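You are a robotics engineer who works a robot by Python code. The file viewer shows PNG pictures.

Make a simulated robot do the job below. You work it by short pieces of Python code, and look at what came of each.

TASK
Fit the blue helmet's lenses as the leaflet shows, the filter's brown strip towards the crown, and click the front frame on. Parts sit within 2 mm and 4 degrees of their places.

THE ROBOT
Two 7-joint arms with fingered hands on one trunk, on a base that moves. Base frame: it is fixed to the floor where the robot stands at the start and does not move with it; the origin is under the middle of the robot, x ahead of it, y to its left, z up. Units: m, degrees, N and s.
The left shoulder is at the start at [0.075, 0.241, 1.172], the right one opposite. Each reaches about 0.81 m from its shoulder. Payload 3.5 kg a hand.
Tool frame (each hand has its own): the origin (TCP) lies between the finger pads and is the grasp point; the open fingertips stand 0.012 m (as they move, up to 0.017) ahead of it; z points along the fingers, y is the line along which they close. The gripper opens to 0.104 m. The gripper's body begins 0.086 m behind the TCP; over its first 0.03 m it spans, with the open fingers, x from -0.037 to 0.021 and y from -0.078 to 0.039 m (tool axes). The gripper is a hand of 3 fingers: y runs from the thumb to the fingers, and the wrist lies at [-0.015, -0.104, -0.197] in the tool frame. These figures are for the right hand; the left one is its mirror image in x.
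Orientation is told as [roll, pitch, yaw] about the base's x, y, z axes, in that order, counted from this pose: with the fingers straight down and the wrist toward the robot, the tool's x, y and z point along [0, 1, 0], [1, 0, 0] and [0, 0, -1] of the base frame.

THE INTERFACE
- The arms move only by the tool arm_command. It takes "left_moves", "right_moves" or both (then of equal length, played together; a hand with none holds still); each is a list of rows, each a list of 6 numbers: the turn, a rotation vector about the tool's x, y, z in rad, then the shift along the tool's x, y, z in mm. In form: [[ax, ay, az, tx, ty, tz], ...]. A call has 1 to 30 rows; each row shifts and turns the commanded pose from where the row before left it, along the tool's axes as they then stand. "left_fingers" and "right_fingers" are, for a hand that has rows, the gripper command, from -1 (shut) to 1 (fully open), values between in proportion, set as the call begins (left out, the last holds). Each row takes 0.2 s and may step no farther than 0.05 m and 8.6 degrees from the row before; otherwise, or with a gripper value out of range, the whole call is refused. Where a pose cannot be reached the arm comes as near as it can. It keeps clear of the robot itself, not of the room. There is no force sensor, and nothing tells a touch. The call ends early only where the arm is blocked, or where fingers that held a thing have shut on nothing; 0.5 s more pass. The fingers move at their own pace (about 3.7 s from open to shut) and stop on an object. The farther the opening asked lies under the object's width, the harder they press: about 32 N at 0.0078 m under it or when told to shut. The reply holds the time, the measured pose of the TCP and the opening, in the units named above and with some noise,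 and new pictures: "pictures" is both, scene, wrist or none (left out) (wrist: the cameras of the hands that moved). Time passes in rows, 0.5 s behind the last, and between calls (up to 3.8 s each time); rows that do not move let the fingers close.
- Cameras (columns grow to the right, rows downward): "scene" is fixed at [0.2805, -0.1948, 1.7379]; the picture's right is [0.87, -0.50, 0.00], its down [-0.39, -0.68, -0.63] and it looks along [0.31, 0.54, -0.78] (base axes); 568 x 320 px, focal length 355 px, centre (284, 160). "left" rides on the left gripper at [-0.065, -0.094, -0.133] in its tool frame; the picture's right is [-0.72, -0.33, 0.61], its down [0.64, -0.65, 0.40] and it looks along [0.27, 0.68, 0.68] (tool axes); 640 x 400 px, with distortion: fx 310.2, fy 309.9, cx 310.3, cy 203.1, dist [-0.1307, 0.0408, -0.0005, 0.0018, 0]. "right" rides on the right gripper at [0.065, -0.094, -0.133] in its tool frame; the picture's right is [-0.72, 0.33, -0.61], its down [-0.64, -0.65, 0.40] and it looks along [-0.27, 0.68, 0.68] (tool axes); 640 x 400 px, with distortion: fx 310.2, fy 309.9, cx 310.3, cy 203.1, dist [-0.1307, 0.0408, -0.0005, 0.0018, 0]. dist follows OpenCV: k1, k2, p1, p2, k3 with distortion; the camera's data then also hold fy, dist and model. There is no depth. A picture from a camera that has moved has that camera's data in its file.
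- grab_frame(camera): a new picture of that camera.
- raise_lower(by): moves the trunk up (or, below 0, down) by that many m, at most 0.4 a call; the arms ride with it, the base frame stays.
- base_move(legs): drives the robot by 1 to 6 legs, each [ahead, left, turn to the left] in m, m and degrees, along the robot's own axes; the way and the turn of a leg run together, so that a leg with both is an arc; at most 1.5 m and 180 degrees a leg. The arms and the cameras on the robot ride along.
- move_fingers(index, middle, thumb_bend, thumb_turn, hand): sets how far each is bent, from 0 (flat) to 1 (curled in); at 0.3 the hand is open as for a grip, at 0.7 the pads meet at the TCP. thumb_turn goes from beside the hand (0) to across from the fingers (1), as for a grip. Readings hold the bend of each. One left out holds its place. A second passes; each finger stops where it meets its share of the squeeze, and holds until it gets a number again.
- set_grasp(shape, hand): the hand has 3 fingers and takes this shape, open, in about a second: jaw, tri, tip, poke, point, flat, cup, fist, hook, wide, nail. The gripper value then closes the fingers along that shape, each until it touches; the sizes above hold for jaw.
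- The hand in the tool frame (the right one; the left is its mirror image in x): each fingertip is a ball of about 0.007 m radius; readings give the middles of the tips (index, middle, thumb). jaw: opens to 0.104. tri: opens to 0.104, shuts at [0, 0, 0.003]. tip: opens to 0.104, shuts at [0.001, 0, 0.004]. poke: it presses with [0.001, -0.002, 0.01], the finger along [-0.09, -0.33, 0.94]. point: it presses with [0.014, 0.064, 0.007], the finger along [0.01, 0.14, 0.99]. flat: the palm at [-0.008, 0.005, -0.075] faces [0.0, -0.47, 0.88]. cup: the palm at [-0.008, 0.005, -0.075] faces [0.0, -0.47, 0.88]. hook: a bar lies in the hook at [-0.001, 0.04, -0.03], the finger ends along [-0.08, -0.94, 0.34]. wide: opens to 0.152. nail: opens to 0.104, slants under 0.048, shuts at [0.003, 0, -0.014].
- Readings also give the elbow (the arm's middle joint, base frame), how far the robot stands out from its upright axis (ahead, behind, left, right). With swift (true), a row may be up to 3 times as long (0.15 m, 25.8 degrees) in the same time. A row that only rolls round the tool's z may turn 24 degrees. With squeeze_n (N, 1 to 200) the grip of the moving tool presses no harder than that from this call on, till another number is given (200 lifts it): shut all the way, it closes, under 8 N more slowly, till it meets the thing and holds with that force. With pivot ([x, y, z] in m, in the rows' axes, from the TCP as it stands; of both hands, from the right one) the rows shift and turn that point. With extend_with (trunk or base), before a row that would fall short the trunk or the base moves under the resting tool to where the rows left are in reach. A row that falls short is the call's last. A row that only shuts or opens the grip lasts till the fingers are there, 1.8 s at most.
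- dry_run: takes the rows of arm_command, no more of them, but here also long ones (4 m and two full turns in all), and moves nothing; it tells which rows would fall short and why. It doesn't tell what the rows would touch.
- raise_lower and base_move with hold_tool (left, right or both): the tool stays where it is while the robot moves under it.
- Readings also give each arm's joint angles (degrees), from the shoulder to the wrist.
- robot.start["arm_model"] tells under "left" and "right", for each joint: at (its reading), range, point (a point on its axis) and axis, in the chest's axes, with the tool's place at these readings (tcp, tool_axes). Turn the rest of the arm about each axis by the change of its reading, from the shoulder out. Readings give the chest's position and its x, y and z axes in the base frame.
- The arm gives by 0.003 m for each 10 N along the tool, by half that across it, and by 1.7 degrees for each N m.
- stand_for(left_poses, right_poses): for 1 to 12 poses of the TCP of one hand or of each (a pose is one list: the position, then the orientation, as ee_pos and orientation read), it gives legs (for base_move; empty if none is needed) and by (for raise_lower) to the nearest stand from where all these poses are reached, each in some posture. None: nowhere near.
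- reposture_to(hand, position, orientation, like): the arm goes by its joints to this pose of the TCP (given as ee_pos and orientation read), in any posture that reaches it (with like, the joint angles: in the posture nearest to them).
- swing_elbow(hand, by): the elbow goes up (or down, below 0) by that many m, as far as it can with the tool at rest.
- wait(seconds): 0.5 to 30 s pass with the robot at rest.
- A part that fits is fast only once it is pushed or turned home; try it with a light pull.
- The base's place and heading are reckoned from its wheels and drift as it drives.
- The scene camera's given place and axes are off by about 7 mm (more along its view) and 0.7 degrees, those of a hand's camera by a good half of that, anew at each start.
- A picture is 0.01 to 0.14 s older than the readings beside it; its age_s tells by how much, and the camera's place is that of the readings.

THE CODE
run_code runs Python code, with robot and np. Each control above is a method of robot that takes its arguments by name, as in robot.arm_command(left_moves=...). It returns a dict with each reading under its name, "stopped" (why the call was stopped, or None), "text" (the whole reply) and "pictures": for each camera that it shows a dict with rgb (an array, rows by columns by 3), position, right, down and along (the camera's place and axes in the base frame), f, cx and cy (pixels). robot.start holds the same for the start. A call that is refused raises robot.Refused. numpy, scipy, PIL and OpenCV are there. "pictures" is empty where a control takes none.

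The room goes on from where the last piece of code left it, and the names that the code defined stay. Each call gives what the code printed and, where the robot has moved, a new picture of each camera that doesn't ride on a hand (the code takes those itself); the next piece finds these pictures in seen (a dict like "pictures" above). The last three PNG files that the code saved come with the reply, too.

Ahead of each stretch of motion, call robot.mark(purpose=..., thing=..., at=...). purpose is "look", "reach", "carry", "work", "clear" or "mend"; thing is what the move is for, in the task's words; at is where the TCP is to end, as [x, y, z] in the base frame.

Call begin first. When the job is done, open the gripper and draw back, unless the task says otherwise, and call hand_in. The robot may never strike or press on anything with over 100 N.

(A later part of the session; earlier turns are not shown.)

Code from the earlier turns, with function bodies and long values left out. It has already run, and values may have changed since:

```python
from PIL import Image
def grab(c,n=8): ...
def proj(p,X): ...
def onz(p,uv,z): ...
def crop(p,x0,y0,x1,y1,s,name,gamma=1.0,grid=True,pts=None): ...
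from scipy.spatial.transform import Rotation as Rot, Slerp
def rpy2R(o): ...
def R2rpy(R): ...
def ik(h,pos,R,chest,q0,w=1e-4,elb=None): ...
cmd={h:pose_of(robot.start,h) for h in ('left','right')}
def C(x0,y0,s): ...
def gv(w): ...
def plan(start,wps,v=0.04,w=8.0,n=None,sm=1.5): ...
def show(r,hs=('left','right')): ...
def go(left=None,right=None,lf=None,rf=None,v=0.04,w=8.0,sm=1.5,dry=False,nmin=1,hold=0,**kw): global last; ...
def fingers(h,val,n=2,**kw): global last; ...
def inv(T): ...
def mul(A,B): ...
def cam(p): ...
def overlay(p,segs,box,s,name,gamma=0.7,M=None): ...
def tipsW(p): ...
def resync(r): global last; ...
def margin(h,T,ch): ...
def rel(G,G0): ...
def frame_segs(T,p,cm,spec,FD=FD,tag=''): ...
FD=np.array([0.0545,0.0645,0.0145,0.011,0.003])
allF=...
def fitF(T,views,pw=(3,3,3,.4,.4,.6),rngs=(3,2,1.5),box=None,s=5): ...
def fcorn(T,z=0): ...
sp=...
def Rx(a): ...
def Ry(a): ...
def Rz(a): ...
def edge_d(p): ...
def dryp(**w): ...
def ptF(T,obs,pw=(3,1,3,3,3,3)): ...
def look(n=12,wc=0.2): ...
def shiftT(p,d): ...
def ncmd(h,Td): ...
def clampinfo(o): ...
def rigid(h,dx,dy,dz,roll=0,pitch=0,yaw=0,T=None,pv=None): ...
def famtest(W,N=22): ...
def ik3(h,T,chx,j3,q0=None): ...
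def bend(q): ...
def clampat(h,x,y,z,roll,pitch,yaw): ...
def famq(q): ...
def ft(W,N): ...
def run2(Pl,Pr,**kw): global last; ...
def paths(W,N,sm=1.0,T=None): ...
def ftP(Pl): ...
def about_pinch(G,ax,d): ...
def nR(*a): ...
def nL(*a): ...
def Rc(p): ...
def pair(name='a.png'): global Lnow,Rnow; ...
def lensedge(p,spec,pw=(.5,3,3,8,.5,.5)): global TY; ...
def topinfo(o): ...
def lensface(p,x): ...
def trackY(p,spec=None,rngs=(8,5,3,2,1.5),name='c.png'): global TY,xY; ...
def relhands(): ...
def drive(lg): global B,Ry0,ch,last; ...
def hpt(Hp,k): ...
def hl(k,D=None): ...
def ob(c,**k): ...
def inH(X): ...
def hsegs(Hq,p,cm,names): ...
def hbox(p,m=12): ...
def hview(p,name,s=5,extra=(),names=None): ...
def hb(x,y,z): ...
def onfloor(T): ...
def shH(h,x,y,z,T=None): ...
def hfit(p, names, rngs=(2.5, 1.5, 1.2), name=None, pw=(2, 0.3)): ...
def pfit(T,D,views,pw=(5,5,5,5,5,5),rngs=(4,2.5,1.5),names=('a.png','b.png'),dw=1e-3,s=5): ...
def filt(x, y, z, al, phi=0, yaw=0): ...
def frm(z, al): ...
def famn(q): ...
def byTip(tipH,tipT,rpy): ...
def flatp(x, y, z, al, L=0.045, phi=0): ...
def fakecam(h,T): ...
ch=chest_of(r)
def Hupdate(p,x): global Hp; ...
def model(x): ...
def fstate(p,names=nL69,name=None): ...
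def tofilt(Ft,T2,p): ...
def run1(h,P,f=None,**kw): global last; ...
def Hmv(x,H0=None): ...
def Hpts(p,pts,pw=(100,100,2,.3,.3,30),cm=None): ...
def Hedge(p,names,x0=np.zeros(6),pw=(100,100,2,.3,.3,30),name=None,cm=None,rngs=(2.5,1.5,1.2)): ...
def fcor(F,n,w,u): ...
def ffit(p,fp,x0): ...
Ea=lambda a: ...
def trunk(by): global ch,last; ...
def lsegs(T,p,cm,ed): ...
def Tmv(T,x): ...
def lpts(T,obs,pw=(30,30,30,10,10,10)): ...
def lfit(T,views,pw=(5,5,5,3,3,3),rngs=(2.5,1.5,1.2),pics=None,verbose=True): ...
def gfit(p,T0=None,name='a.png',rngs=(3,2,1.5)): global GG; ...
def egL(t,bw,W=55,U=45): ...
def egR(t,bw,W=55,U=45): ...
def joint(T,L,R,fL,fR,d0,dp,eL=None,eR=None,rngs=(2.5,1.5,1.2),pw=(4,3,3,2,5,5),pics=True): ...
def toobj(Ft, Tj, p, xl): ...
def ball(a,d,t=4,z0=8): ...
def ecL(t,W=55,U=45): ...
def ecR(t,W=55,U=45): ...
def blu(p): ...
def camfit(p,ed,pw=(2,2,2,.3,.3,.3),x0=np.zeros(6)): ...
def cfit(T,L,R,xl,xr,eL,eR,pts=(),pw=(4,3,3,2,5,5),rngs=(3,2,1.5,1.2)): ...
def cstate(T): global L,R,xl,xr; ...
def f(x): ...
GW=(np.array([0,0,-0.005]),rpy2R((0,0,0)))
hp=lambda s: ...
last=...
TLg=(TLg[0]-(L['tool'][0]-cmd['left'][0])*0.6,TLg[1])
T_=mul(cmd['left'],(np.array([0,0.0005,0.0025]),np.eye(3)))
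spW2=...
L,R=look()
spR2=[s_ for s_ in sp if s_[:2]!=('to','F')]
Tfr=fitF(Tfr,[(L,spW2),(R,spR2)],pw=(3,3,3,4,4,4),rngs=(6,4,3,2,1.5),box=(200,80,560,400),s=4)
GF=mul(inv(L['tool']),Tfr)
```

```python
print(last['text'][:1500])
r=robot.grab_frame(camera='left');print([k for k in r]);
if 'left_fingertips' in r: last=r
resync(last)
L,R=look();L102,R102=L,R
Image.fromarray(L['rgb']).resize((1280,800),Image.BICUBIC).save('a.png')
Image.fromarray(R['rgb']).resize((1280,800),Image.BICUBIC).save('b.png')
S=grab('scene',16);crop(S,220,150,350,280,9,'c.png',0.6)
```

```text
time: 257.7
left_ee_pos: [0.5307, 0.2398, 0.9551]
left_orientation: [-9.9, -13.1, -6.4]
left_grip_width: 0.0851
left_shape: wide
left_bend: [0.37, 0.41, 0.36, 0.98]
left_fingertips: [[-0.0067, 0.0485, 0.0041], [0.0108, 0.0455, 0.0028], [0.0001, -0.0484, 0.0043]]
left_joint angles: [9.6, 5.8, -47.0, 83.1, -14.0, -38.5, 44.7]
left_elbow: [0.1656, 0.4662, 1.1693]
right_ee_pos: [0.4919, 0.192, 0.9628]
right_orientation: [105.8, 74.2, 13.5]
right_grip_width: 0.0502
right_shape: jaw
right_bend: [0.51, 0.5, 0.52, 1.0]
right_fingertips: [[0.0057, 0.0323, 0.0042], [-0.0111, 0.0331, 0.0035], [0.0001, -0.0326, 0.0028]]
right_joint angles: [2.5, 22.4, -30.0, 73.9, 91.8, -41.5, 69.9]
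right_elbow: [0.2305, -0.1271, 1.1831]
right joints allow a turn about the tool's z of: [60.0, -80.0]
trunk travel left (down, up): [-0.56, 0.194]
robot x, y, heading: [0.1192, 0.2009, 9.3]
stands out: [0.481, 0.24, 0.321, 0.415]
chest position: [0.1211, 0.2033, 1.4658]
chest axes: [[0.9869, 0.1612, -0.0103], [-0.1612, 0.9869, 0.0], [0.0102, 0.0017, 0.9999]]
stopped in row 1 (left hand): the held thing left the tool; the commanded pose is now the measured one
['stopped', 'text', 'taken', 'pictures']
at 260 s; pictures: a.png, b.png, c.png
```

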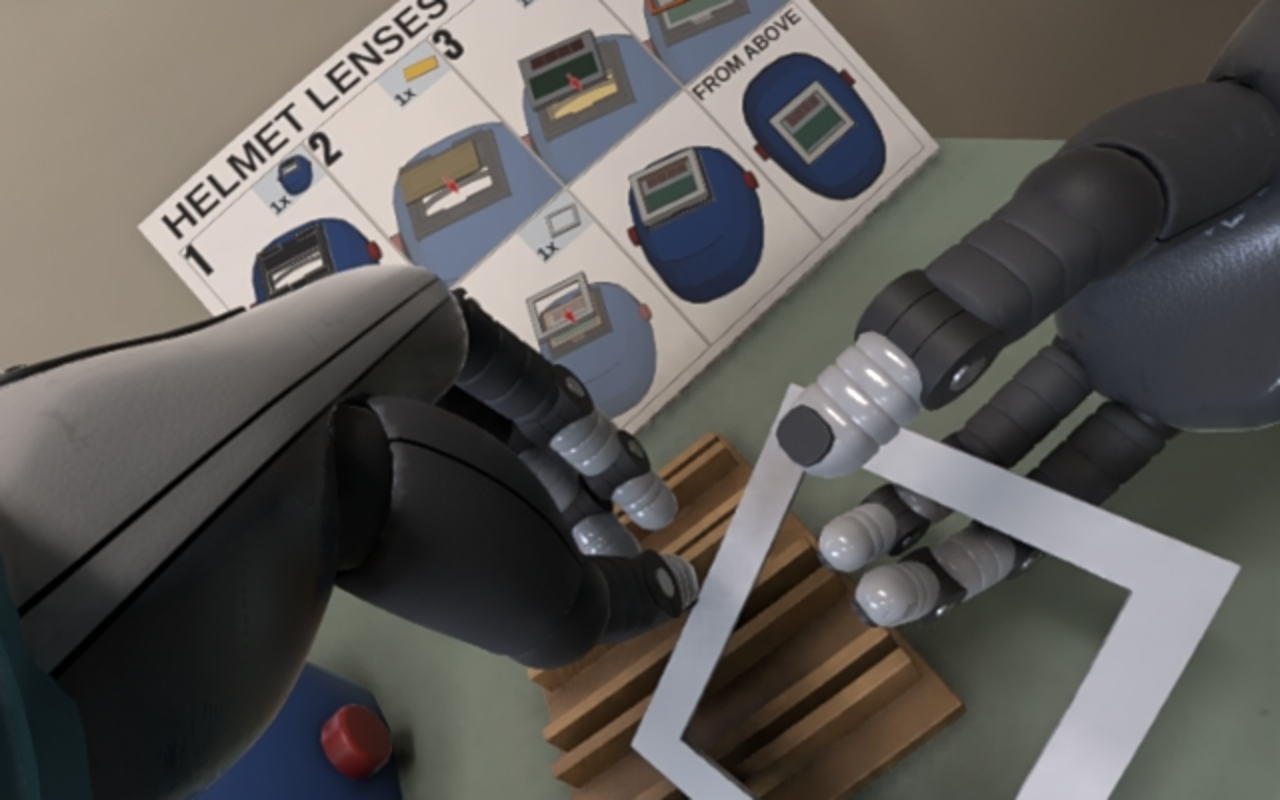

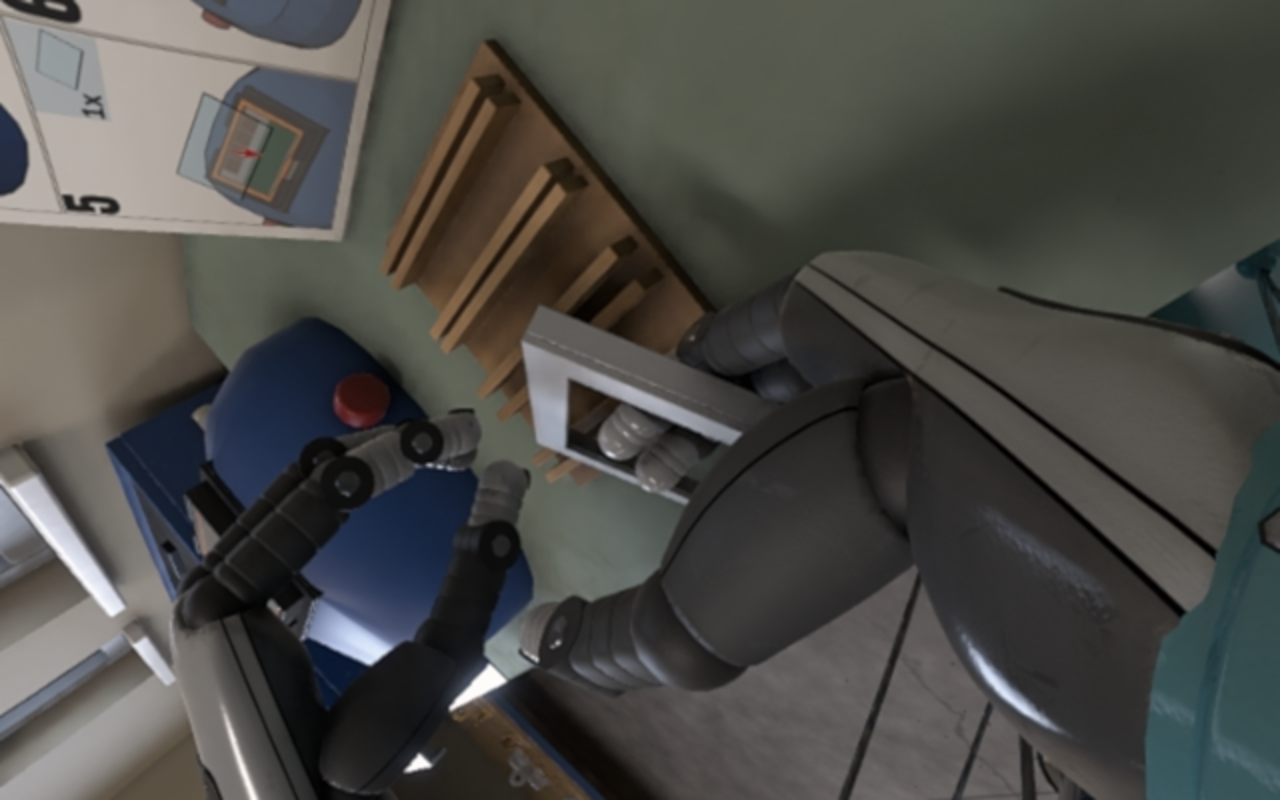

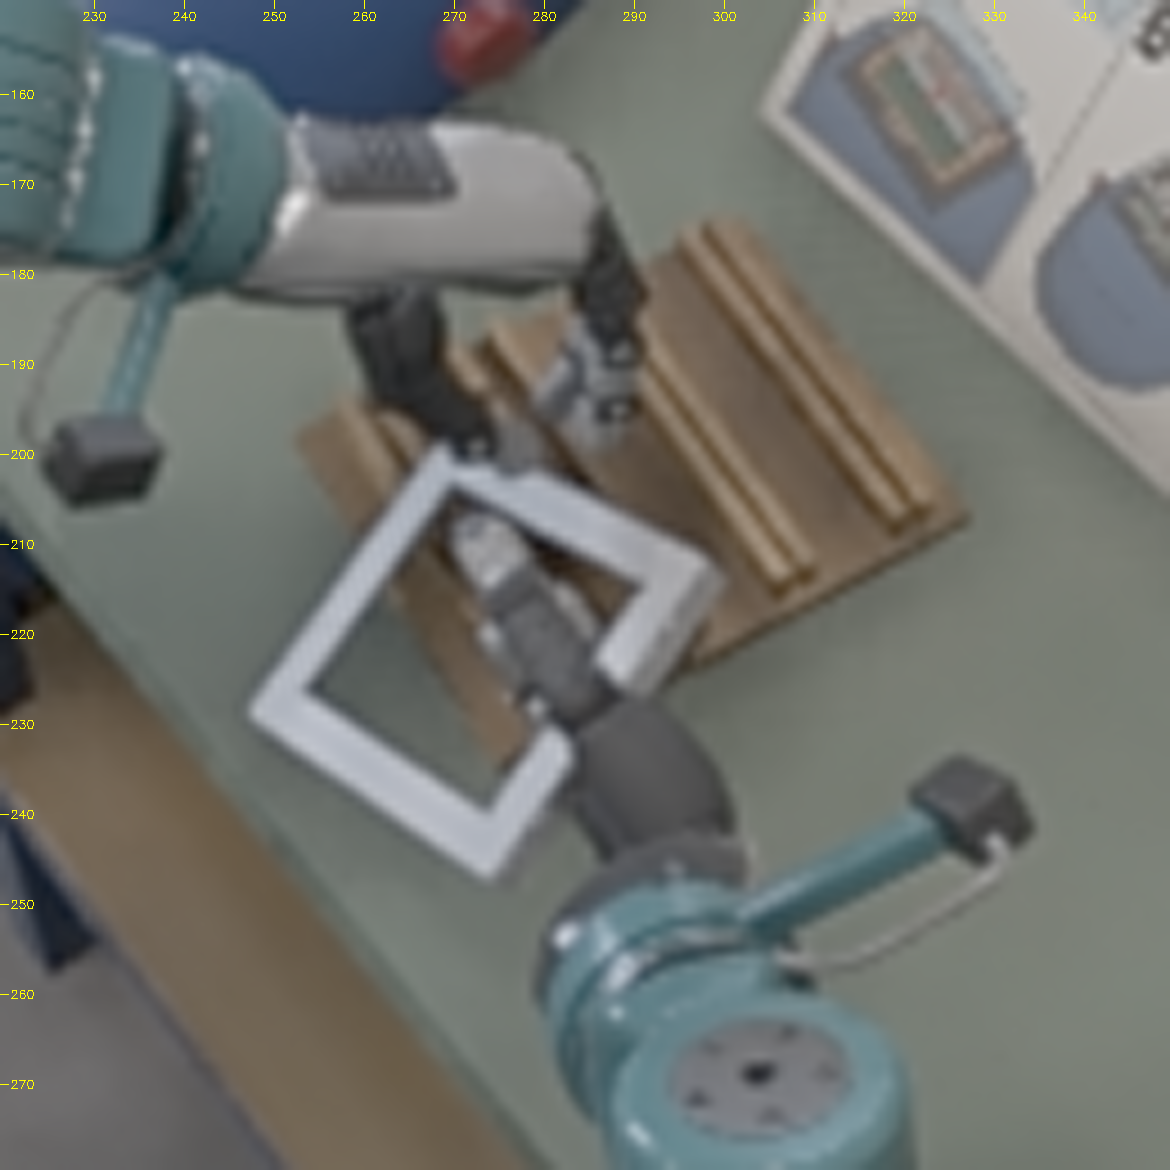

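```python
c2_=lambda x,y:(x/2-0.25,y/2-0.25)
ob=[(L,'FRo',c2_(791,382)),(L,'NRo',c2_(1241,567)),(L,'NRi',c2_(1130,592)),(L,'FLo',c2_(631,745)),(L,'FLi',c2_(681,740)),(R,'FRo',c2_(521,341)),(R,'FRb',c2_(539,304)),(R,'FRi',c2_(568,378)),(R,'FLo',c2_(537,443)),(R,'FLi',c2_(566,448))]
T0_=(np.array([0.48,0.2,0.92]),Rz(25)@Rx(-25))
Tfr=ptF(T0_,ob,pw=(100,100,100,60,60,60))
spX=[('to','F',0.15,0.55),('to','F',0.75,0.95),('ti','F',0.2,0.95),('to','R',0.05,0.65),('ti','R',0.05,0.75),('to','N',0.5,0.95),('ti','N',0.45,0.95)]
Tfr=fitF(Tfr,[(L,spX),(R,[('to','F',0.05,0.95),('ti','F',0.05,0.95),('to','R',0.4,0.95),('bo','R',0.35,0.95),('to','L',0.05,0.8)])],pw=(3,3,3,2,2,2),box=(300,170,640,400),s=4)
print(Tfr[0],Rot.from_matrix(Tfr[1]).as_euler('xyz',degrees=True));print('top',fcorn(Tfr).round(4));print('bottom',fcorn(Tfr,-FD[3]).round(4),[round(float(edge_d(p_)),3) for p_ in fcorn(Tfr)])
print('right tips in frame',((tipsW(R)-Tfr[0])@Tfr[1]*1e3).round(1),tipsW(R).round(4))
GRx=mul(inv(R['tool']),Tfr);print('frame corners in right tool',(fcorn(GRx)*1e3).round(1),(fcorn(GRx,-FD[3])*1e3).round(1),GRx[1].round(2));print(R['tool'][1].round(2))
for nm,uv,z in (('base NR',c2_(964,707),0.857),('base FR',c2_(718,432),0.857),('rail1 R',c2_(905,655),0.877),('rail1 L',c2_(555,775),0.877)): print(nm,onz(cam(L),uv,z).round(4))
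```

```text
pt [ 12.73  16.17  -9.28  -5.26 -17.09 -10.08] [-0.4  0.   0.5 -0.2  0.4  0.  -1.2  0.9 -0.3 -0.  -0.1  0.1 -0.7 -0.   1.  -0.5 -0.  -0.7  0.1 -0.8]
LtoF:41/0.20/0.10 LtoF:17/-0.11/0.20 LtiF:58/-0.25/0.15 LtoR:79/0.20/0.10 LtiR:63/-0.20/0.10 LtoN:56/0.48/0.40 LtiN:51/-0.92/0.20 RtoF:21/-0.22/0.20 RtiF:14/0.10/0.19 RtoR:54/-0.00/0.10 RboR:58/0.10/0.20 RtoL:34/0.17/0.10
[ 0.55 -0.37  0.14 -0.87  1.49 -0.22  0.15 -0.72 -0.53 -0.14  0.03 -0.15] [0.1  0.08 0.24 0.21 0.31 0.12]
tips [[101.7, -33.5, 11.4], [106.9, -17.2, 16.1], [19.7, 9.6, 40.7]]
[0.4875 0.215  0.9052] [-30.6773 -18.6332  22.9554]
top [[0.5231 0.2904 0.8915]
 [0.547  0.18   0.9538]
 [0.4519 0.1397 0.919 ]
 [0.428  0.2501 0.8566]]
bottom [[0.5284 0.2861 0.8818]
 [0.5523 0.1757 0.9442]
 [0.4572 0.1354 0.9094]
 [0.4333 0.2458 0.847 ]] [-0.114, -0.12, -0.02, -0.014]
right tips in frame [[ 19.6 -31.3   7.9]
 [  4.1 -25.7  10.9]
 [ 17.4 -61.   65.9]] [[0.5068 0.1984 0.9331]
 [0.4908 0.1986 0.9279]
 [0.4842 0.1932 0.994 ]]
frame corners in right tool [[  6.   82.5  93.3]
 [ 50.7  21.8 -11.4]
 [-48.1  27.6 -57. ]
 [-92.9  88.2  47.7]] [[  8.8  92.9  88.5]
 [ 53.5  32.2 -16.2]
 [-45.3  38.  -61.8]
 [-90.1  98.6  42.9]] [[ 0.91 -0.35 -0.24]
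 [-0.05  0.47 -0.88]
 [ 0.42  0.81  0.41]]
[[ 0.96  0.27  0.03]
 [-0.05  0.06  1.  ]
 [ 0.26 -0.96  0.07]]
base NR [0.4854 0.1975 0.857 ]
base FR [0.6631 0.1992 0.857 ]
rail1 R [0.5005 0.2022 0.877 ]
rail1 L [0.5387 0.3302 0.877 ]
at 260 s; pictures: a.png
```

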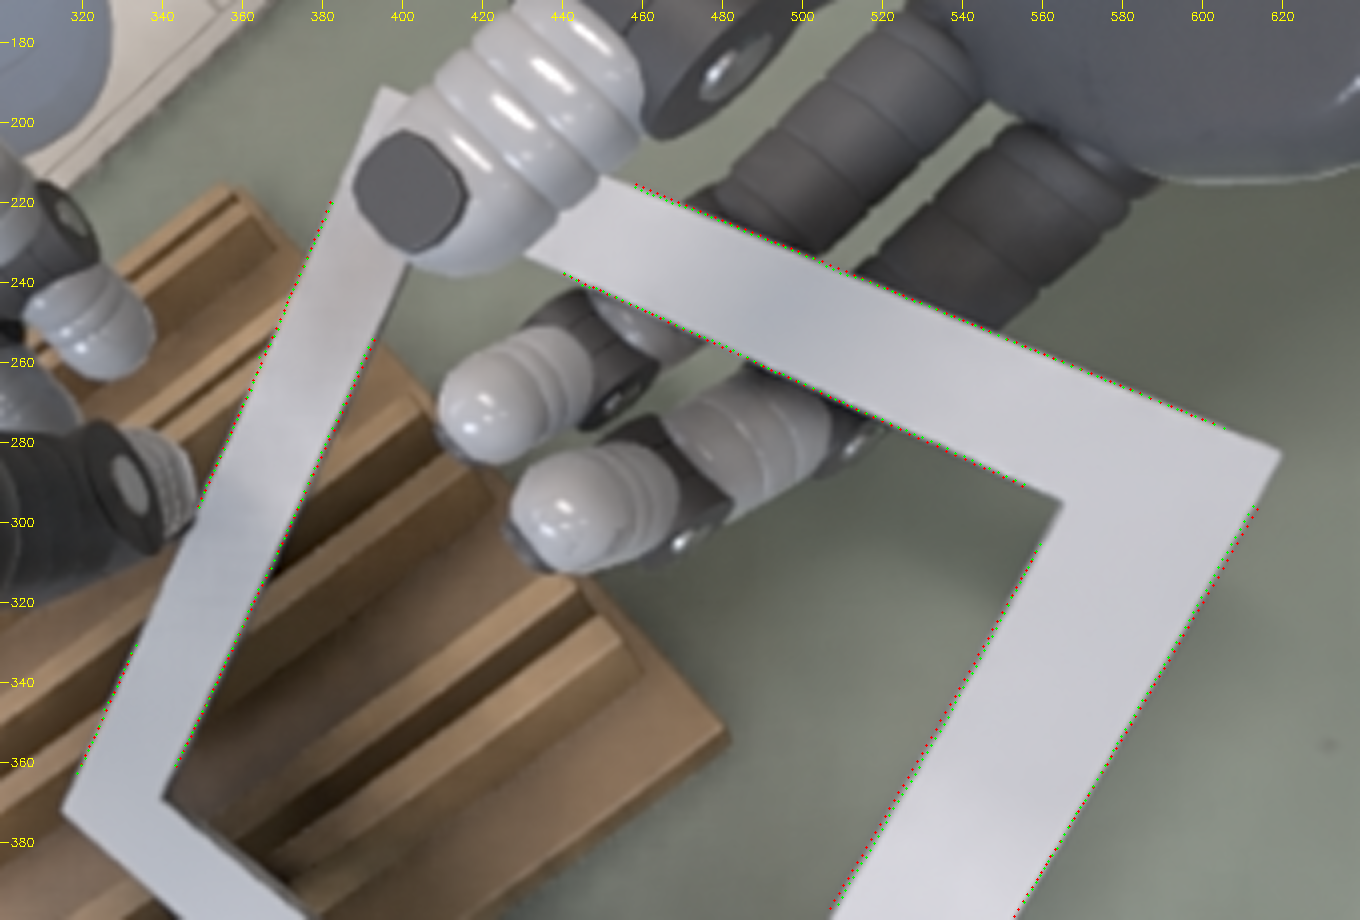

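```python
GB=(np.array([0.0472,0.003,-0.0005]),rpy2R((0,-4,0)))
TLg=mul(Tfr,GB);TLp=mul(Tfr,(GB[0]+[0,0.004,0.02],GB[1]))
print(TLg[0],R2rpy(TLg[1]),margin('left',TLg,ch),ik('left',TLg[0],TLg[1],ch,np.array(last['left_joint angles'])))
P=plan(cmd['left'],[TLp],n=8)
for T_ in P: print(((T_[0]+np.array([[0,-0.06,0.002],[0,0.06,0.003]])@T_[1].T-Tfr[0])@Tfr[1]*1e3).round().tolist())
print(dryp(left=P+[TLg]))
```

```text
[0.5283 0.2349 0.9185] [-31.443  -22.0601  25.1562] 0.0574241073915972 (array([  9.3559,   2.5073, -59.1969,  62.8207, -71.7824, -39.5374, 131.9971]), np.float64(0.0002619967095985325))
[[9.0, 13.0, 45.0], [115.0, -31.0, 11.0]]
[[5.0, 13.0, 41.0], [115.0, -27.0, 12.0]]
[[1.0, 12.0, 35.0], [114.0, -20.0, 14.0]]
[[-3.0, 11.0, 29.0], [113.0, -14.0, 16.0]]
[[-7.0, 10.0, 24.0], [112.0, -7.0, 17.0]]
[[-10.0, 9.0, 18.0], [110.0, 0.0, 19.0]]
[[-12.0, 7.0, 15.0], [108.0, 5.0, 20.0]]
[[-13.0, 7.0, 13.0], [107.0, 7.0, 21.0]]
every row is in reach
at 260 s; pictures: scene
```

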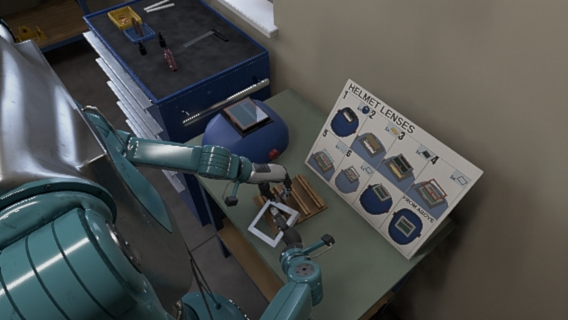

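```python
robot.mark(purpose='mend',thing='front frame',at=TLg[0].tolist())
r=robot.set_grasp(shape='jaw',hand='left');last=r;show(r,['left'])
go(left=[TLp],lf=gv(0.030),nmin=11)
L,R=look();L103,R103=L,R
overlay(L,frame_segs(Tfr,L,cam(L),allF),(220,120,620,400),3,'a.png');overlay(R,frame_segs(Tfr,R,cam(R),allF),(150,110,400,360),5,'b.png')
print(((tipsW(L)-Tfr[0])@Tfr[1]*1e3).round(1))
```

```text
t 261.3 stopped None
  left [0.5308 0.2398 0.9553] [-9.9, -13.1, -6.4] err mm [ 0.3 -0.9  0.2] deg [-0.1 -0.1  0.1] w 0.0975 q [9.6, 5.8, -47.0, 83.1, -14.0, -38.5, 44.7] 
    tips [[-0.006, 0.0531, 0.0052], [0.0114, 0.052, 0.0065], [0.0002, -0.0574, 0.0025]] bend [0.33, 0.35, 0.33, 0.98]
11 rows t 265.5 stopped None
  left [0.5186 0.2456 0.9335] [-31.7, -22.0, 25.2] err mm [0.  0.  0.7] deg [-0.2 -0.  -0.1] w 0.0282 q [15.8, 10.5, -74.1, 71.8, -58.4, -49.8, 132.6] 
    tips [[-0.0052, 0.0222, 0.0037], [0.0119, 0.0219, 0.0039], [-0.0005, -0.0222, 0.0028]] bend [0.58, 0.58, 0.6, 1.0]
[[70.   1.6 17.8]
 [69.8 18.7 17.6]
 [25.7  6.3 15.6]]
at 266 s; pictures: scene, a.png, b.png
```

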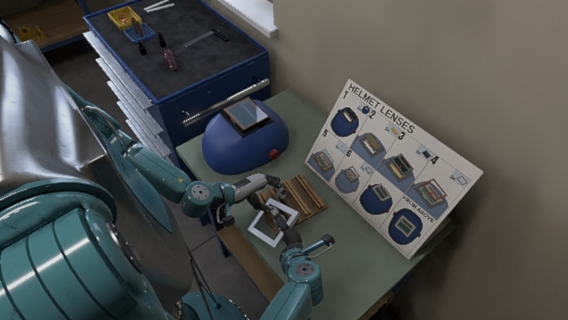

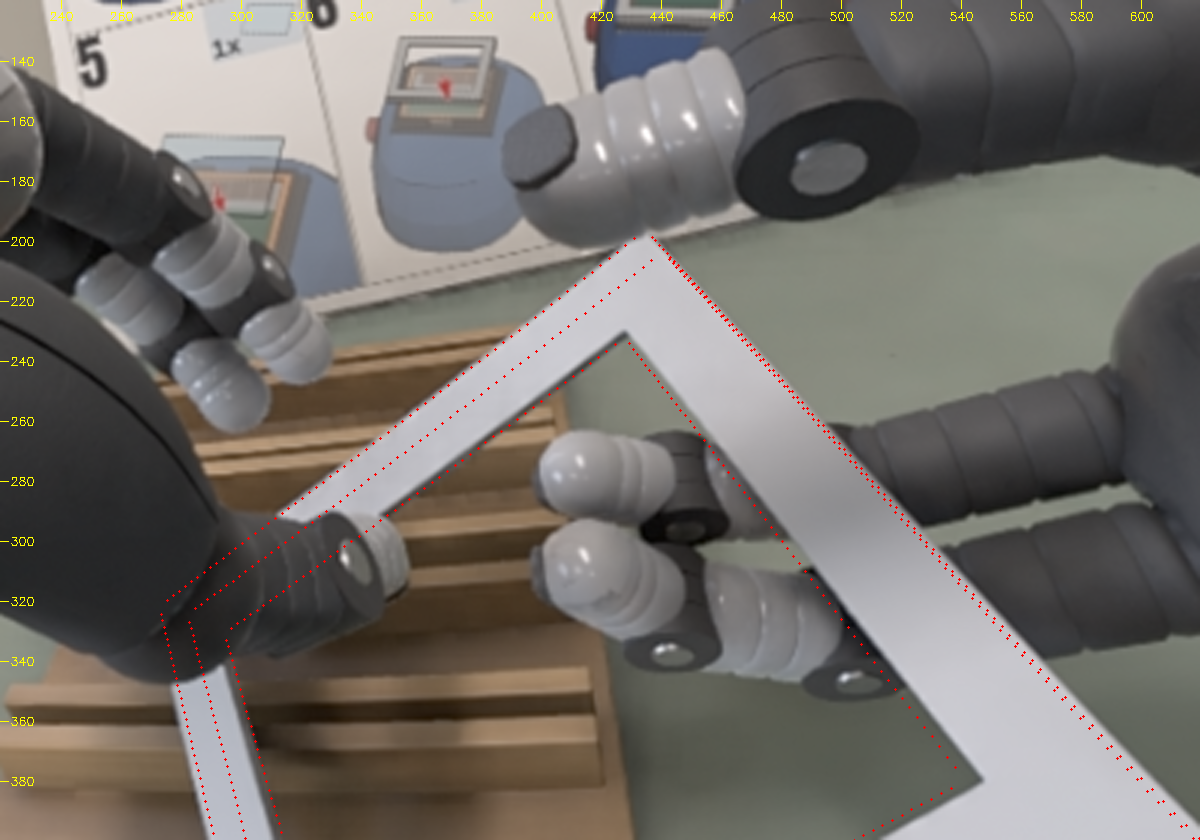

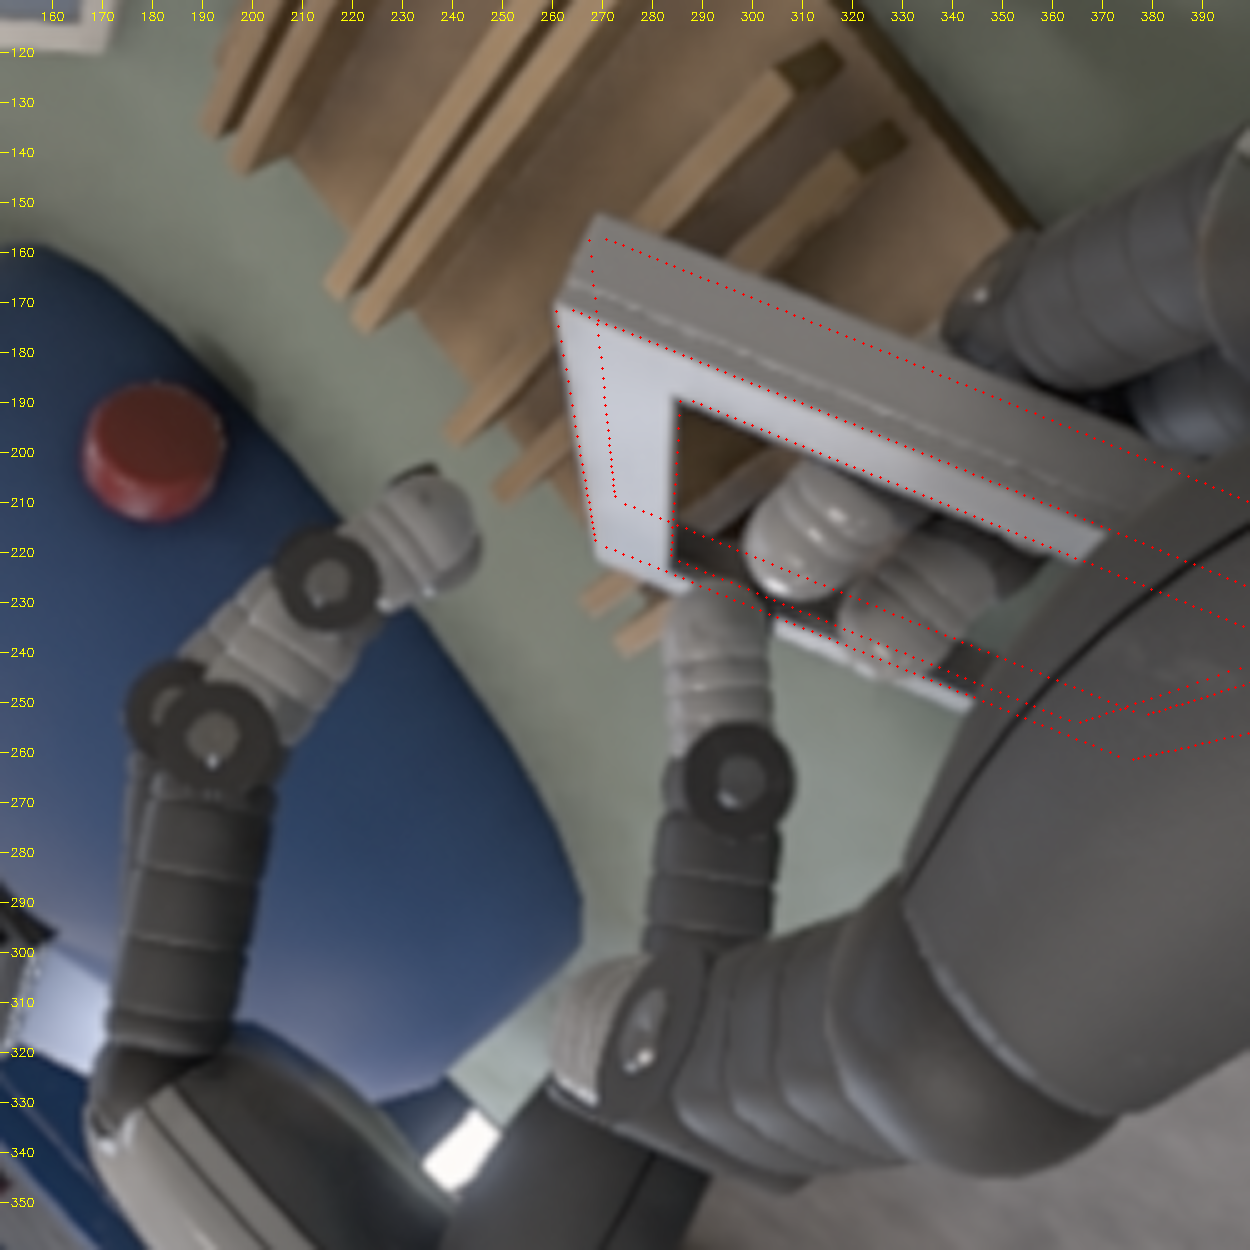

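```python
FD[2]=0.0141
spY=[('to','F',0.03,0.55),('ti','F',0.03,0.45),('to','R',0.2,0.97),('ti','R',0.03,0.97),('to','L',0.25,0.65),('ti','L',0.2,0.6),('ti','N',0.85,0.97)]
spRY=[('to','F',0.05,0.95),('ti','F',0.05,0.9),('to','R',0.4,0.95),('bo','R',0.35,0.95),('ti','R',0.4,0.95)]
Tfr=fitF(Tfr,[(L,spY),(R,spRY)],pw=(3,3,3,2,2,2),rngs=(6,4,3,2,1.5),box=(220,120,620,400),s=3)
TLg=mul(Tfr,GB);TLg=(TLg[0]-(L['tool'][0]-cmd['left'][0])*0.6,TLg[1])
robot.mark(purpose='mend',thing='front frame',at=TLg[0].tolist())
go(left=[TLg],lf=gv(0.024),v=0.008)
L,R=look();L104,R104=L,R
spY=[('to','F',0.03,0.45),('ti','F',0.03,0.4),('to','R',0.03,0.97),('ti','R',0.03,0.97),('to','L',0.45,0.8),('ti','L',0.4,0.8),('ti','N',0.6,0.97)]
Tfr=fitF(Tfr,[(L,spY),(R,spRY[2:])],pw=(3,3,3,2,2,2),rngs=(4,3,2,1.5),box=(220,120,620,400),s=3)
crop(R,200,140,350,280,8,'b.png',0.7,pts=proj(cam(R),tipsW(L)))
```

```text
LtoF:56/-0.10/0.10 LtiF:38/0.10/0.00 LtoR:94/-0.00/0.10 LtiR:88/0.10/0.11 LtoL:19/-0.00/0.00 LtiL:22/-0.00/0.00 LtiN:11/0.00/0.00 RtoF:23/-0.10/0.10 RtiF:15/0.10/0.10 RtoR:55/-0.20/0.10 RboR:57/-0.10/0.20 RtiR:38/0.40/0.10
[-0.02  0.02  0.16  1.08  0.32  0.53 -0.34 -0.96  1.09  0.31 -0.07 -0.03] [0.1  0.06 0.21 0.17 0.26 0.11]
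tips [[70.0, 1.3, 18.0], [69.9, 18.3, 17.4], [25.7, 6.3, 15.5]]
5 rows t 267.0 stopped None
  left [0.5284 0.2364 0.9184] [-30.4, -21.7, 25.3] err mm [0.3 1.3 0.6] deg [ 0.1 -0.1 -0.1] w 0.0238 q [17.0, 5.8, -74.0, 63.5, -59.8, -48.5, 135.0] 
    tips [[-0.0062, 0.0198, 0.0034], [0.0106, 0.0191, 0.0042], [0.0004, -0.021, 0.0028]] bend [0.61, 0.6, 0.61, 1.0]
LtoF:50/-0.10/0.10 LtiF:36/0.10/0.05 LtoR:141/0.00/0.20 LtiR:97/0.00/0.10 LtoL:4/0.11/0.05 LtiL:12/-0.09/0.00 LtiN:6/-0.00/0.00 RtoR:56/-0.20/0.10 RboR:57/-0.11/0.20 RtiR:37/0.49/0.10
[ 1.49  0.63  0.7  -0.12 -0.15 -2.16 -0.01 -0.01  0.88  0.15  0.06 -0.05] [0.1  0.05 0.2  0.17 0.28 0.1 ]
tips [[65.8, -0.4, -3.1], [64.6, 16.3, -3.9], [24.9, 4.7, -5.2]]
at 267 s; pictures: scene, a.png, b.png
```

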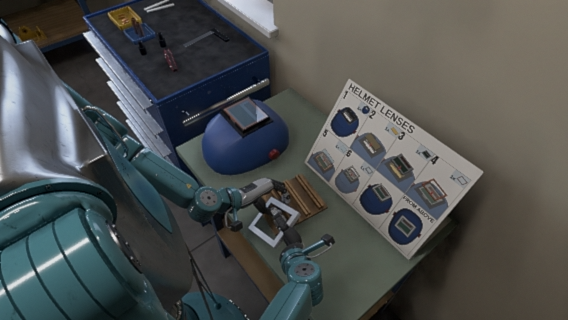

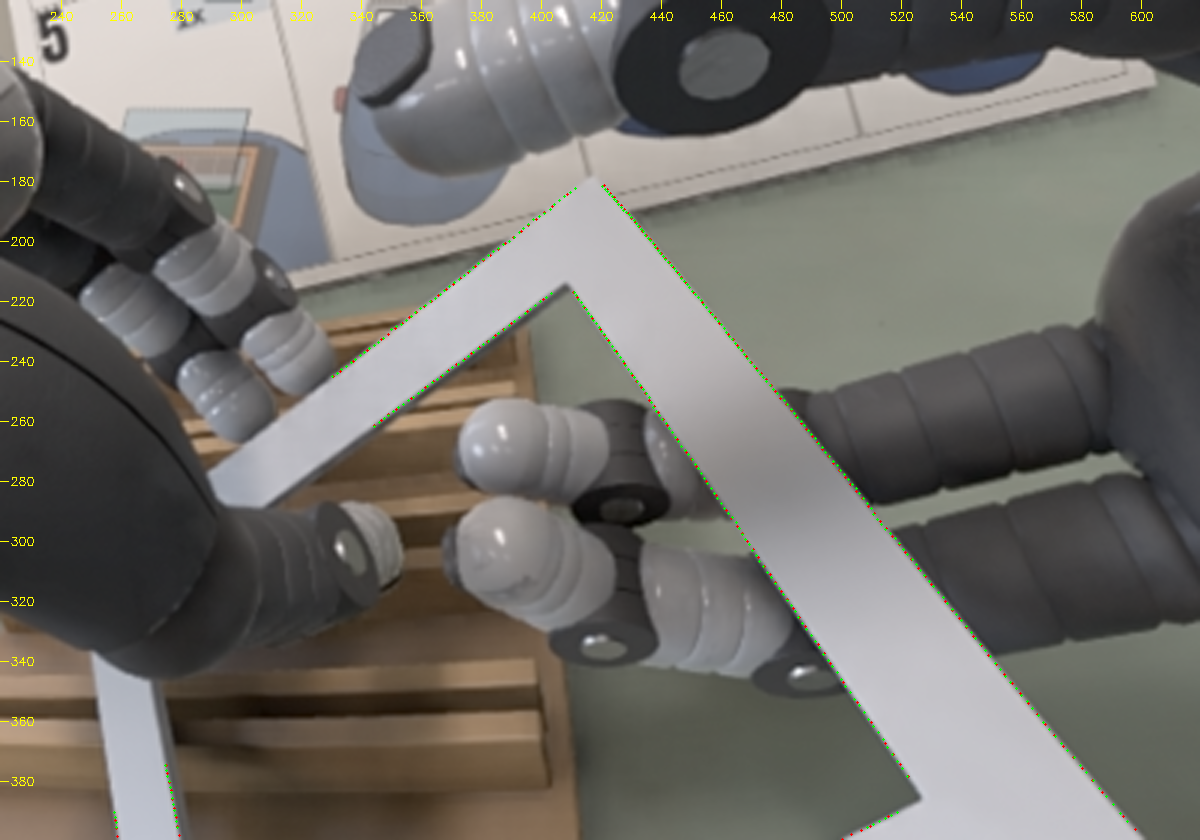

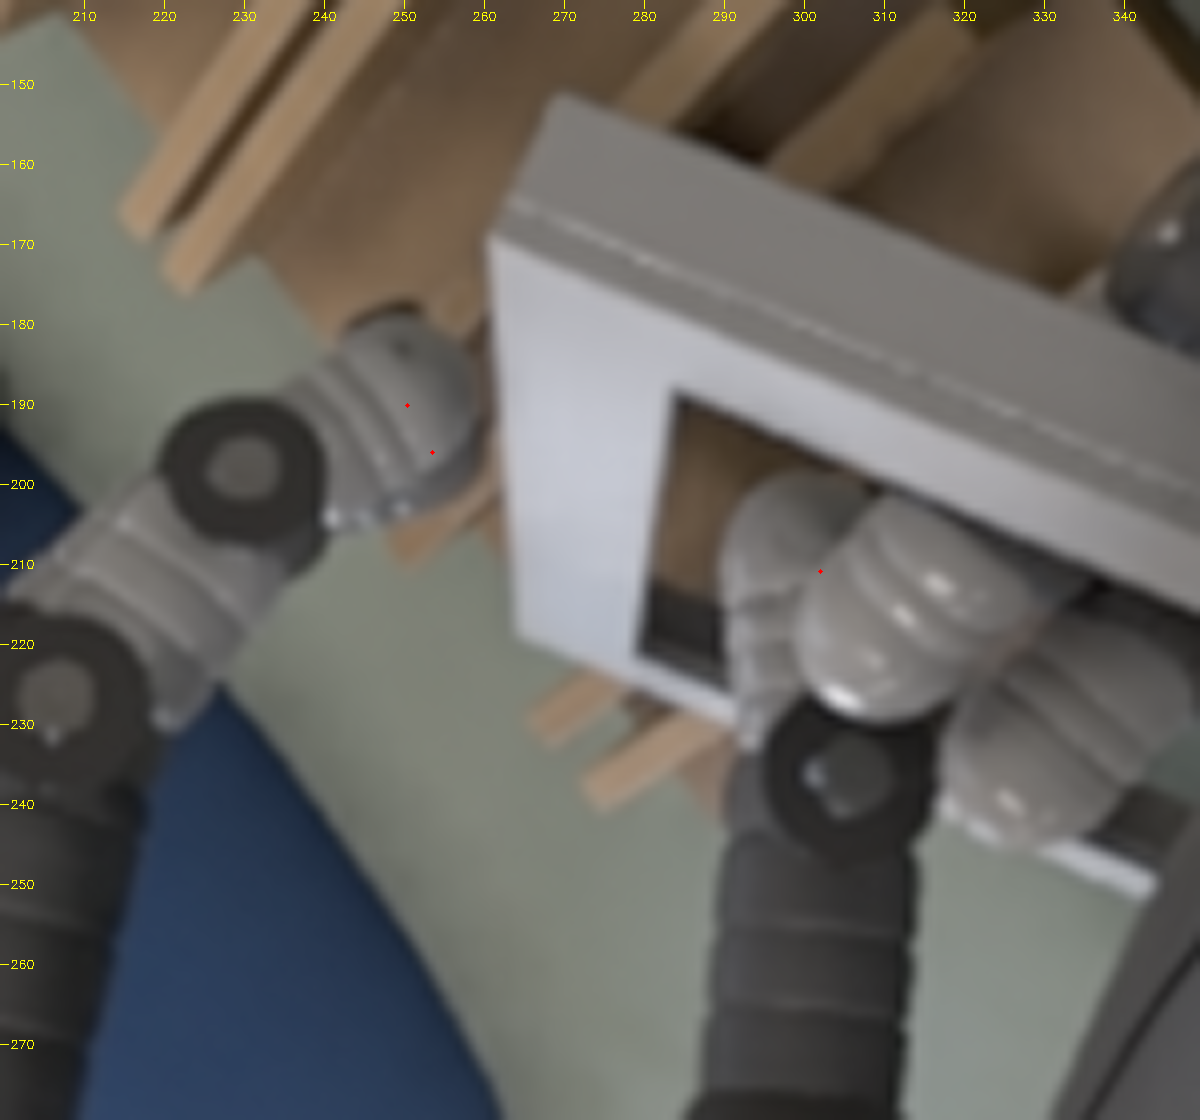

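```python
GB2=(np.array([0.0475,0.003,-0.0009]),rpy2R((0,-1.5,0)))
TLg=mul(mul(mul(Tfr,GB2),inv(L['tool'])),cmd['left'])
robot.mark(purpose='mend',thing='front frame',at=TLg[0].tolist())
run1('left',[TLg]*8,-1,squeeze_n=12)
def frstate(spl=None,spr=None,rngs=(5,4,3,2,1.5)):
    global L,R,Tfr,GF
    L,R=look()
    Tfr=fitF(Tfr,[(L,spl or spY)]+([(R,spr)] if spr else []),pw=(3,3,3,4,4,4),rngs=rngs,box=(220,120,620,400),s=3)
    G=mul(inv(L['tool']),Tfr);print('change in hand',rel(G,GF));GF=G
frstate(spr=spRY[2:])
crop(R,200,140,350,280,8,'b.png',0.7,pts=proj(cam(R),tipsW(L)))
```

```text
t 268.7 stopped None
  left [0.529  0.2338 0.9199] [-29.6, -20.5, 22.3] err mm [-1.  -0.2  0.5] deg [-0.1 -0.  -0. ] w 0.0059 q [17.8, 7.1, -74.0, 65.4, -56.7, -45.8, 131.5] 
    tips [[-0.0068, 0.0079, 0.0034], [0.0115, 0.0077, 0.0045], [-0.0011, -0.0077, 0.0021]] bend [0.7, 0.7, 0.67, 1.0]
LtoF:20/0.04/0.61 LtiF:16/0.20/0.59 LtoR:45/-0.12/0.59 LtiR:7/-0.04/0.58 LtoL:2/0.55/0.25 LtiL:4/-0.60/0.30 LtiN:3/0.03/0.09 RtoR:25/0.25/0.38 RboR:25/-0.11/0.57 RtiR:21/-0.29/0.67
[ 0.59 -0.68  2.88  1.83  4.13 -0.84  0.08 -0.15  0.04 -0.02 -0.01  0.07] [0.14 0.08 0.28 0.28 0.34 0.13]
tips [[54.7, -3.0, -3.5], [54.4, 15.3, -5.2], [39.0, 2.5, -3.9]]
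change in hand [-46.27  -7.77   2.4    0.01   9.82   1.78]
at 269 s; pictures: scene, a.png, b.png
```

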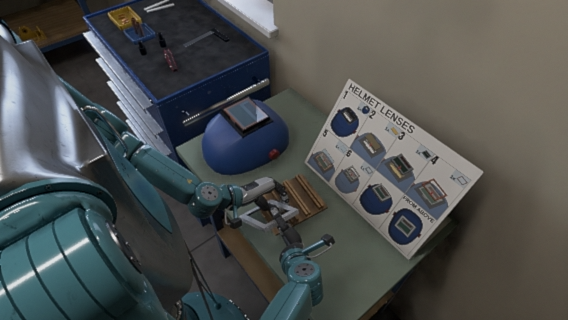

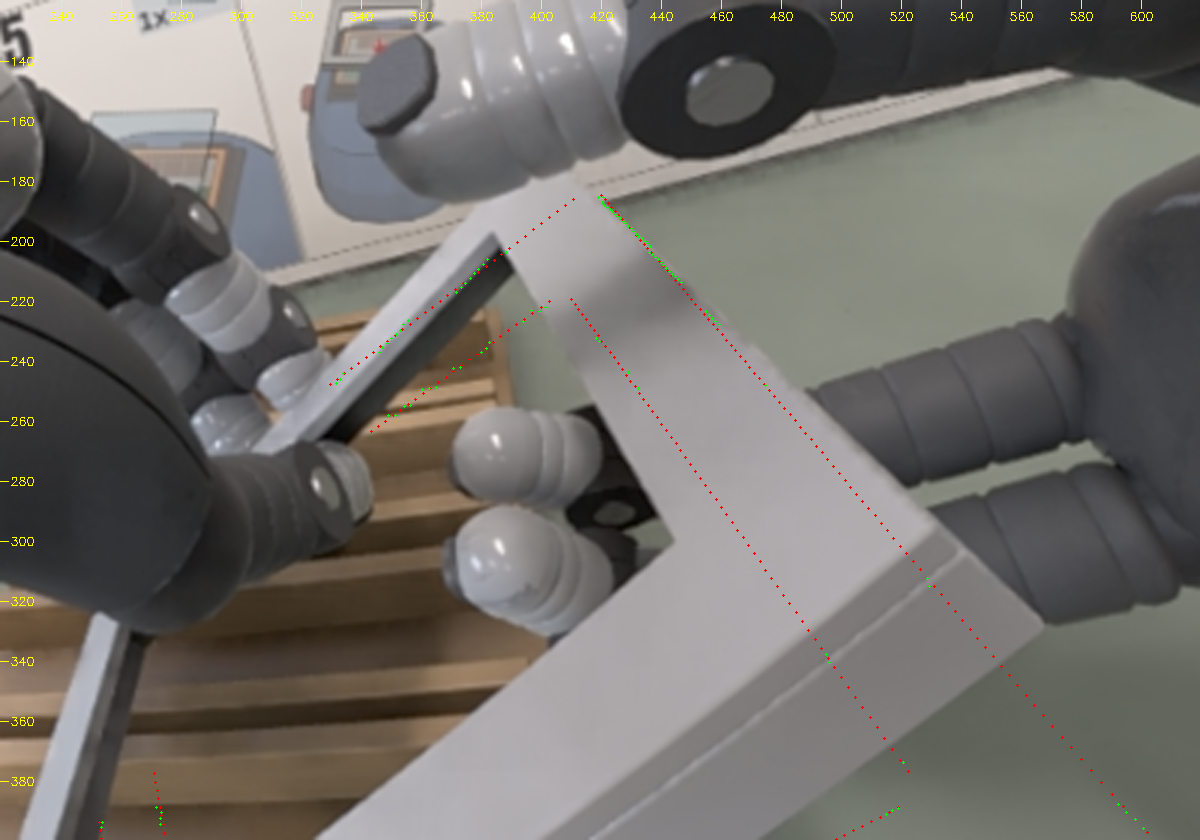

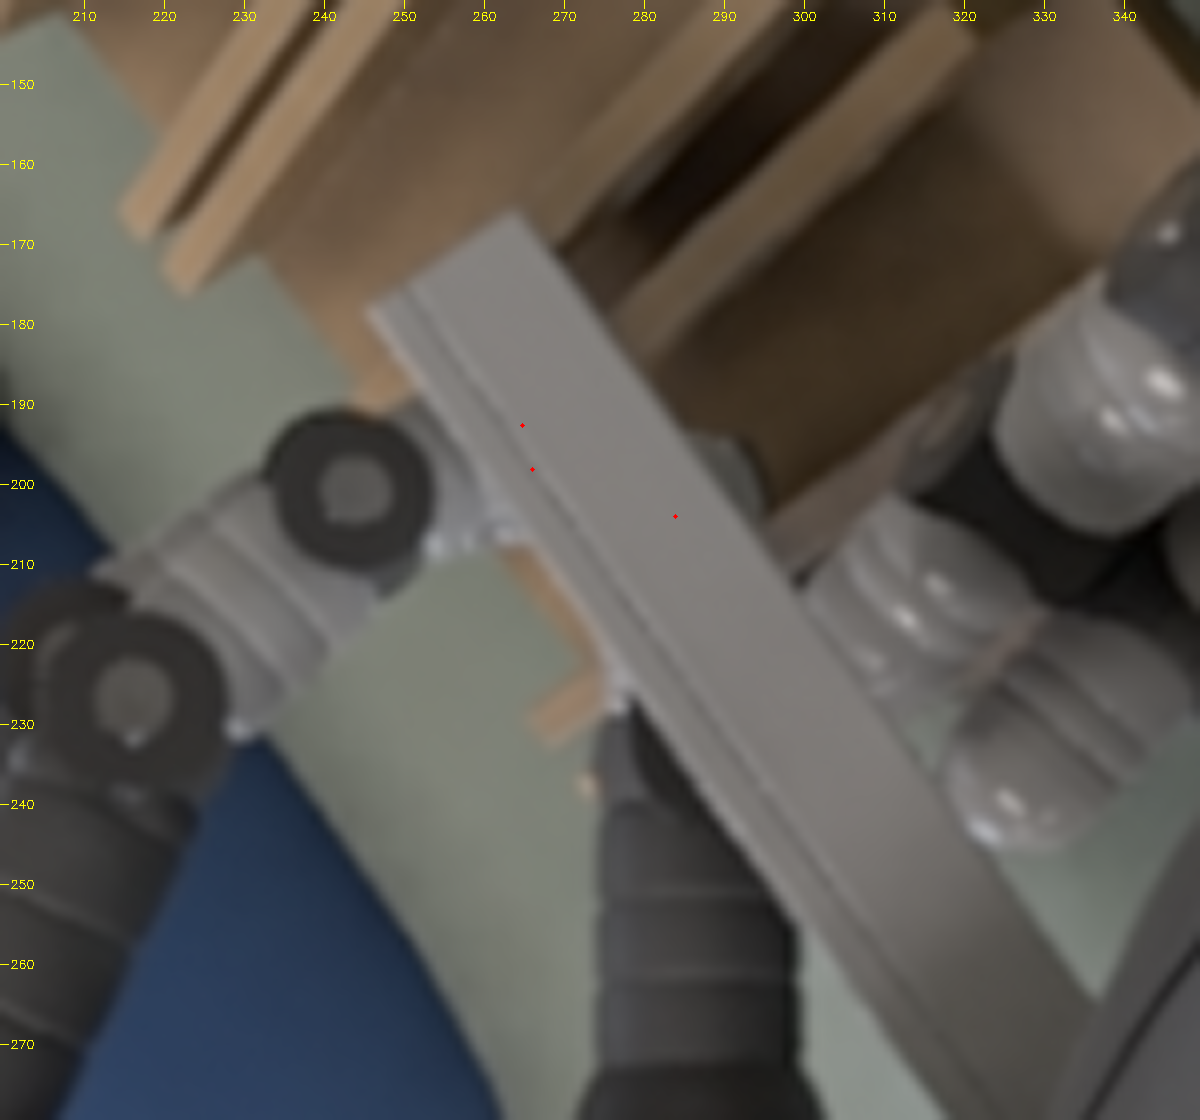

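```python
cL_=C(220,120,3);cR_=C(200,140,8)
T0_=mul(Tfr,(np.array([0.010,0,0.027]),Ry(30)))
Tfr=ptF(T0_,[(L,'FRi',cL_(496,230)),(L,'NRi',cL_(676,541)),(L,'NRo',cL_(933,522)),(L,'NRb',cL_(1046,624)),(R,'FRo',cR_(365,312)),(R,'FRb',cR_(515,207))],pw=(30,30,30,20,20,20))
spZ=[('to','F',0.1,0.5),('ti','F',0.03,0.45),('to','R',0.05,0.5),('ti','R',0.05,0.9),('to','L',0.5,0.75),('ti','L',0.45,0.8),('ti','N',0.65,0.97),('to','N',0.72,0.97),('bo','N',0.75,0.97)]
spRZ=[('to','R',0.45,0.95),('bo','R',0.35,0.95)]
Tfr=fitF(Tfr,[(L,spZ),(R,spRZ)],pw=(3,3,3,4,4,4),rngs=(5,3,2,1.5),box=(200,120,620,400),s=3)
GF=mul(inv(L['tool']),Tfr);print(GF[0],Rot.from_matrix(GW[1]@GF[1]).as_rotvec(degrees=True))
print(Tfr[0],Rot.from_matrix(Tfr[1]).as_euler('xyz',degrees=True));print('bottom',fcorn(Tfr,-FD[3]).round(4))
print('right tips in frame',((tipsW(R)-Tfr[0])@Tfr[1]*1e3).round(1),R['tips']);GRx=mul(inv(R['tool']),Tfr);print('corners in right tool',(fcorn(GRx)*1e3).round(1))
Image.fromarray(R['rgb']).resize((1280,800),Image.BICUBIC).save('b.png')
S=grab('scene',16);crop(S,210,150,340,280,9,'c.png',0.6)
```

```text
pt [ -3.77   1.    -2.43 -10.49  -1.81   0.63] [-0.9 -0.1 -1.6  0.1 -0.3  0.1  1.6  0.2 -0.1 -1.4 -0.5 -0.8]
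LtoF:44/-0.19/0.09 LtiF:41/0.30/0.20 LtoR:38/-0.05/0.28 LtiR:50/0.12/0.21 LtiL:10/-0.01/0.05 LtiN:60/0.19/0.12 LtoN:68/-0.28/0.05 LboN:44/0.10/0.07 RtoR:48/0.35/0.30 RboR:60/-0.55/0.35
[ 0.99  0.25  0.29  1.22 -0.66  0.11  0.55 -0.26  0.81  0.03  0.08  0.03] [0.19 0.06 0.08 0.09 0.08 0.12]
tips [[56.6, -4.5, -5.0], [57.3, 13.8, -3.7], [42.9, 2.3, -11.6]]
[-0.0028 -0.0371 -0.0313] [-6.6443 33.0644  3.1332]
[0.4833 0.2294 0.933 ] [-34.85     9.3086   7.3713]
bottom [[0.5233 0.2811 0.8783]
 [0.5487 0.1777 0.951 ]
 [0.442  0.1639 0.9686]
 [0.4166 0.2673 0.8959]]
right tips in frame [[ 19.1 -29.6 -16.7]
 [  4.  -23.7 -20.3]
 [-13.6 -63.6  28.2]] [[ 0.0057  0.0323  0.0042]
 [-0.0108  0.0317  0.0041]
 [ 0.0001 -0.0326  0.0028]]
corners in right tool [[  5.9  86.   90.8]
 [ 54.6  16.2  -6.2]
 [-42.9 -29.9 -21.9]
 [-91.6  39.9  75.1]]
at 269 s; pictures: a.png, b.png, c.png
```

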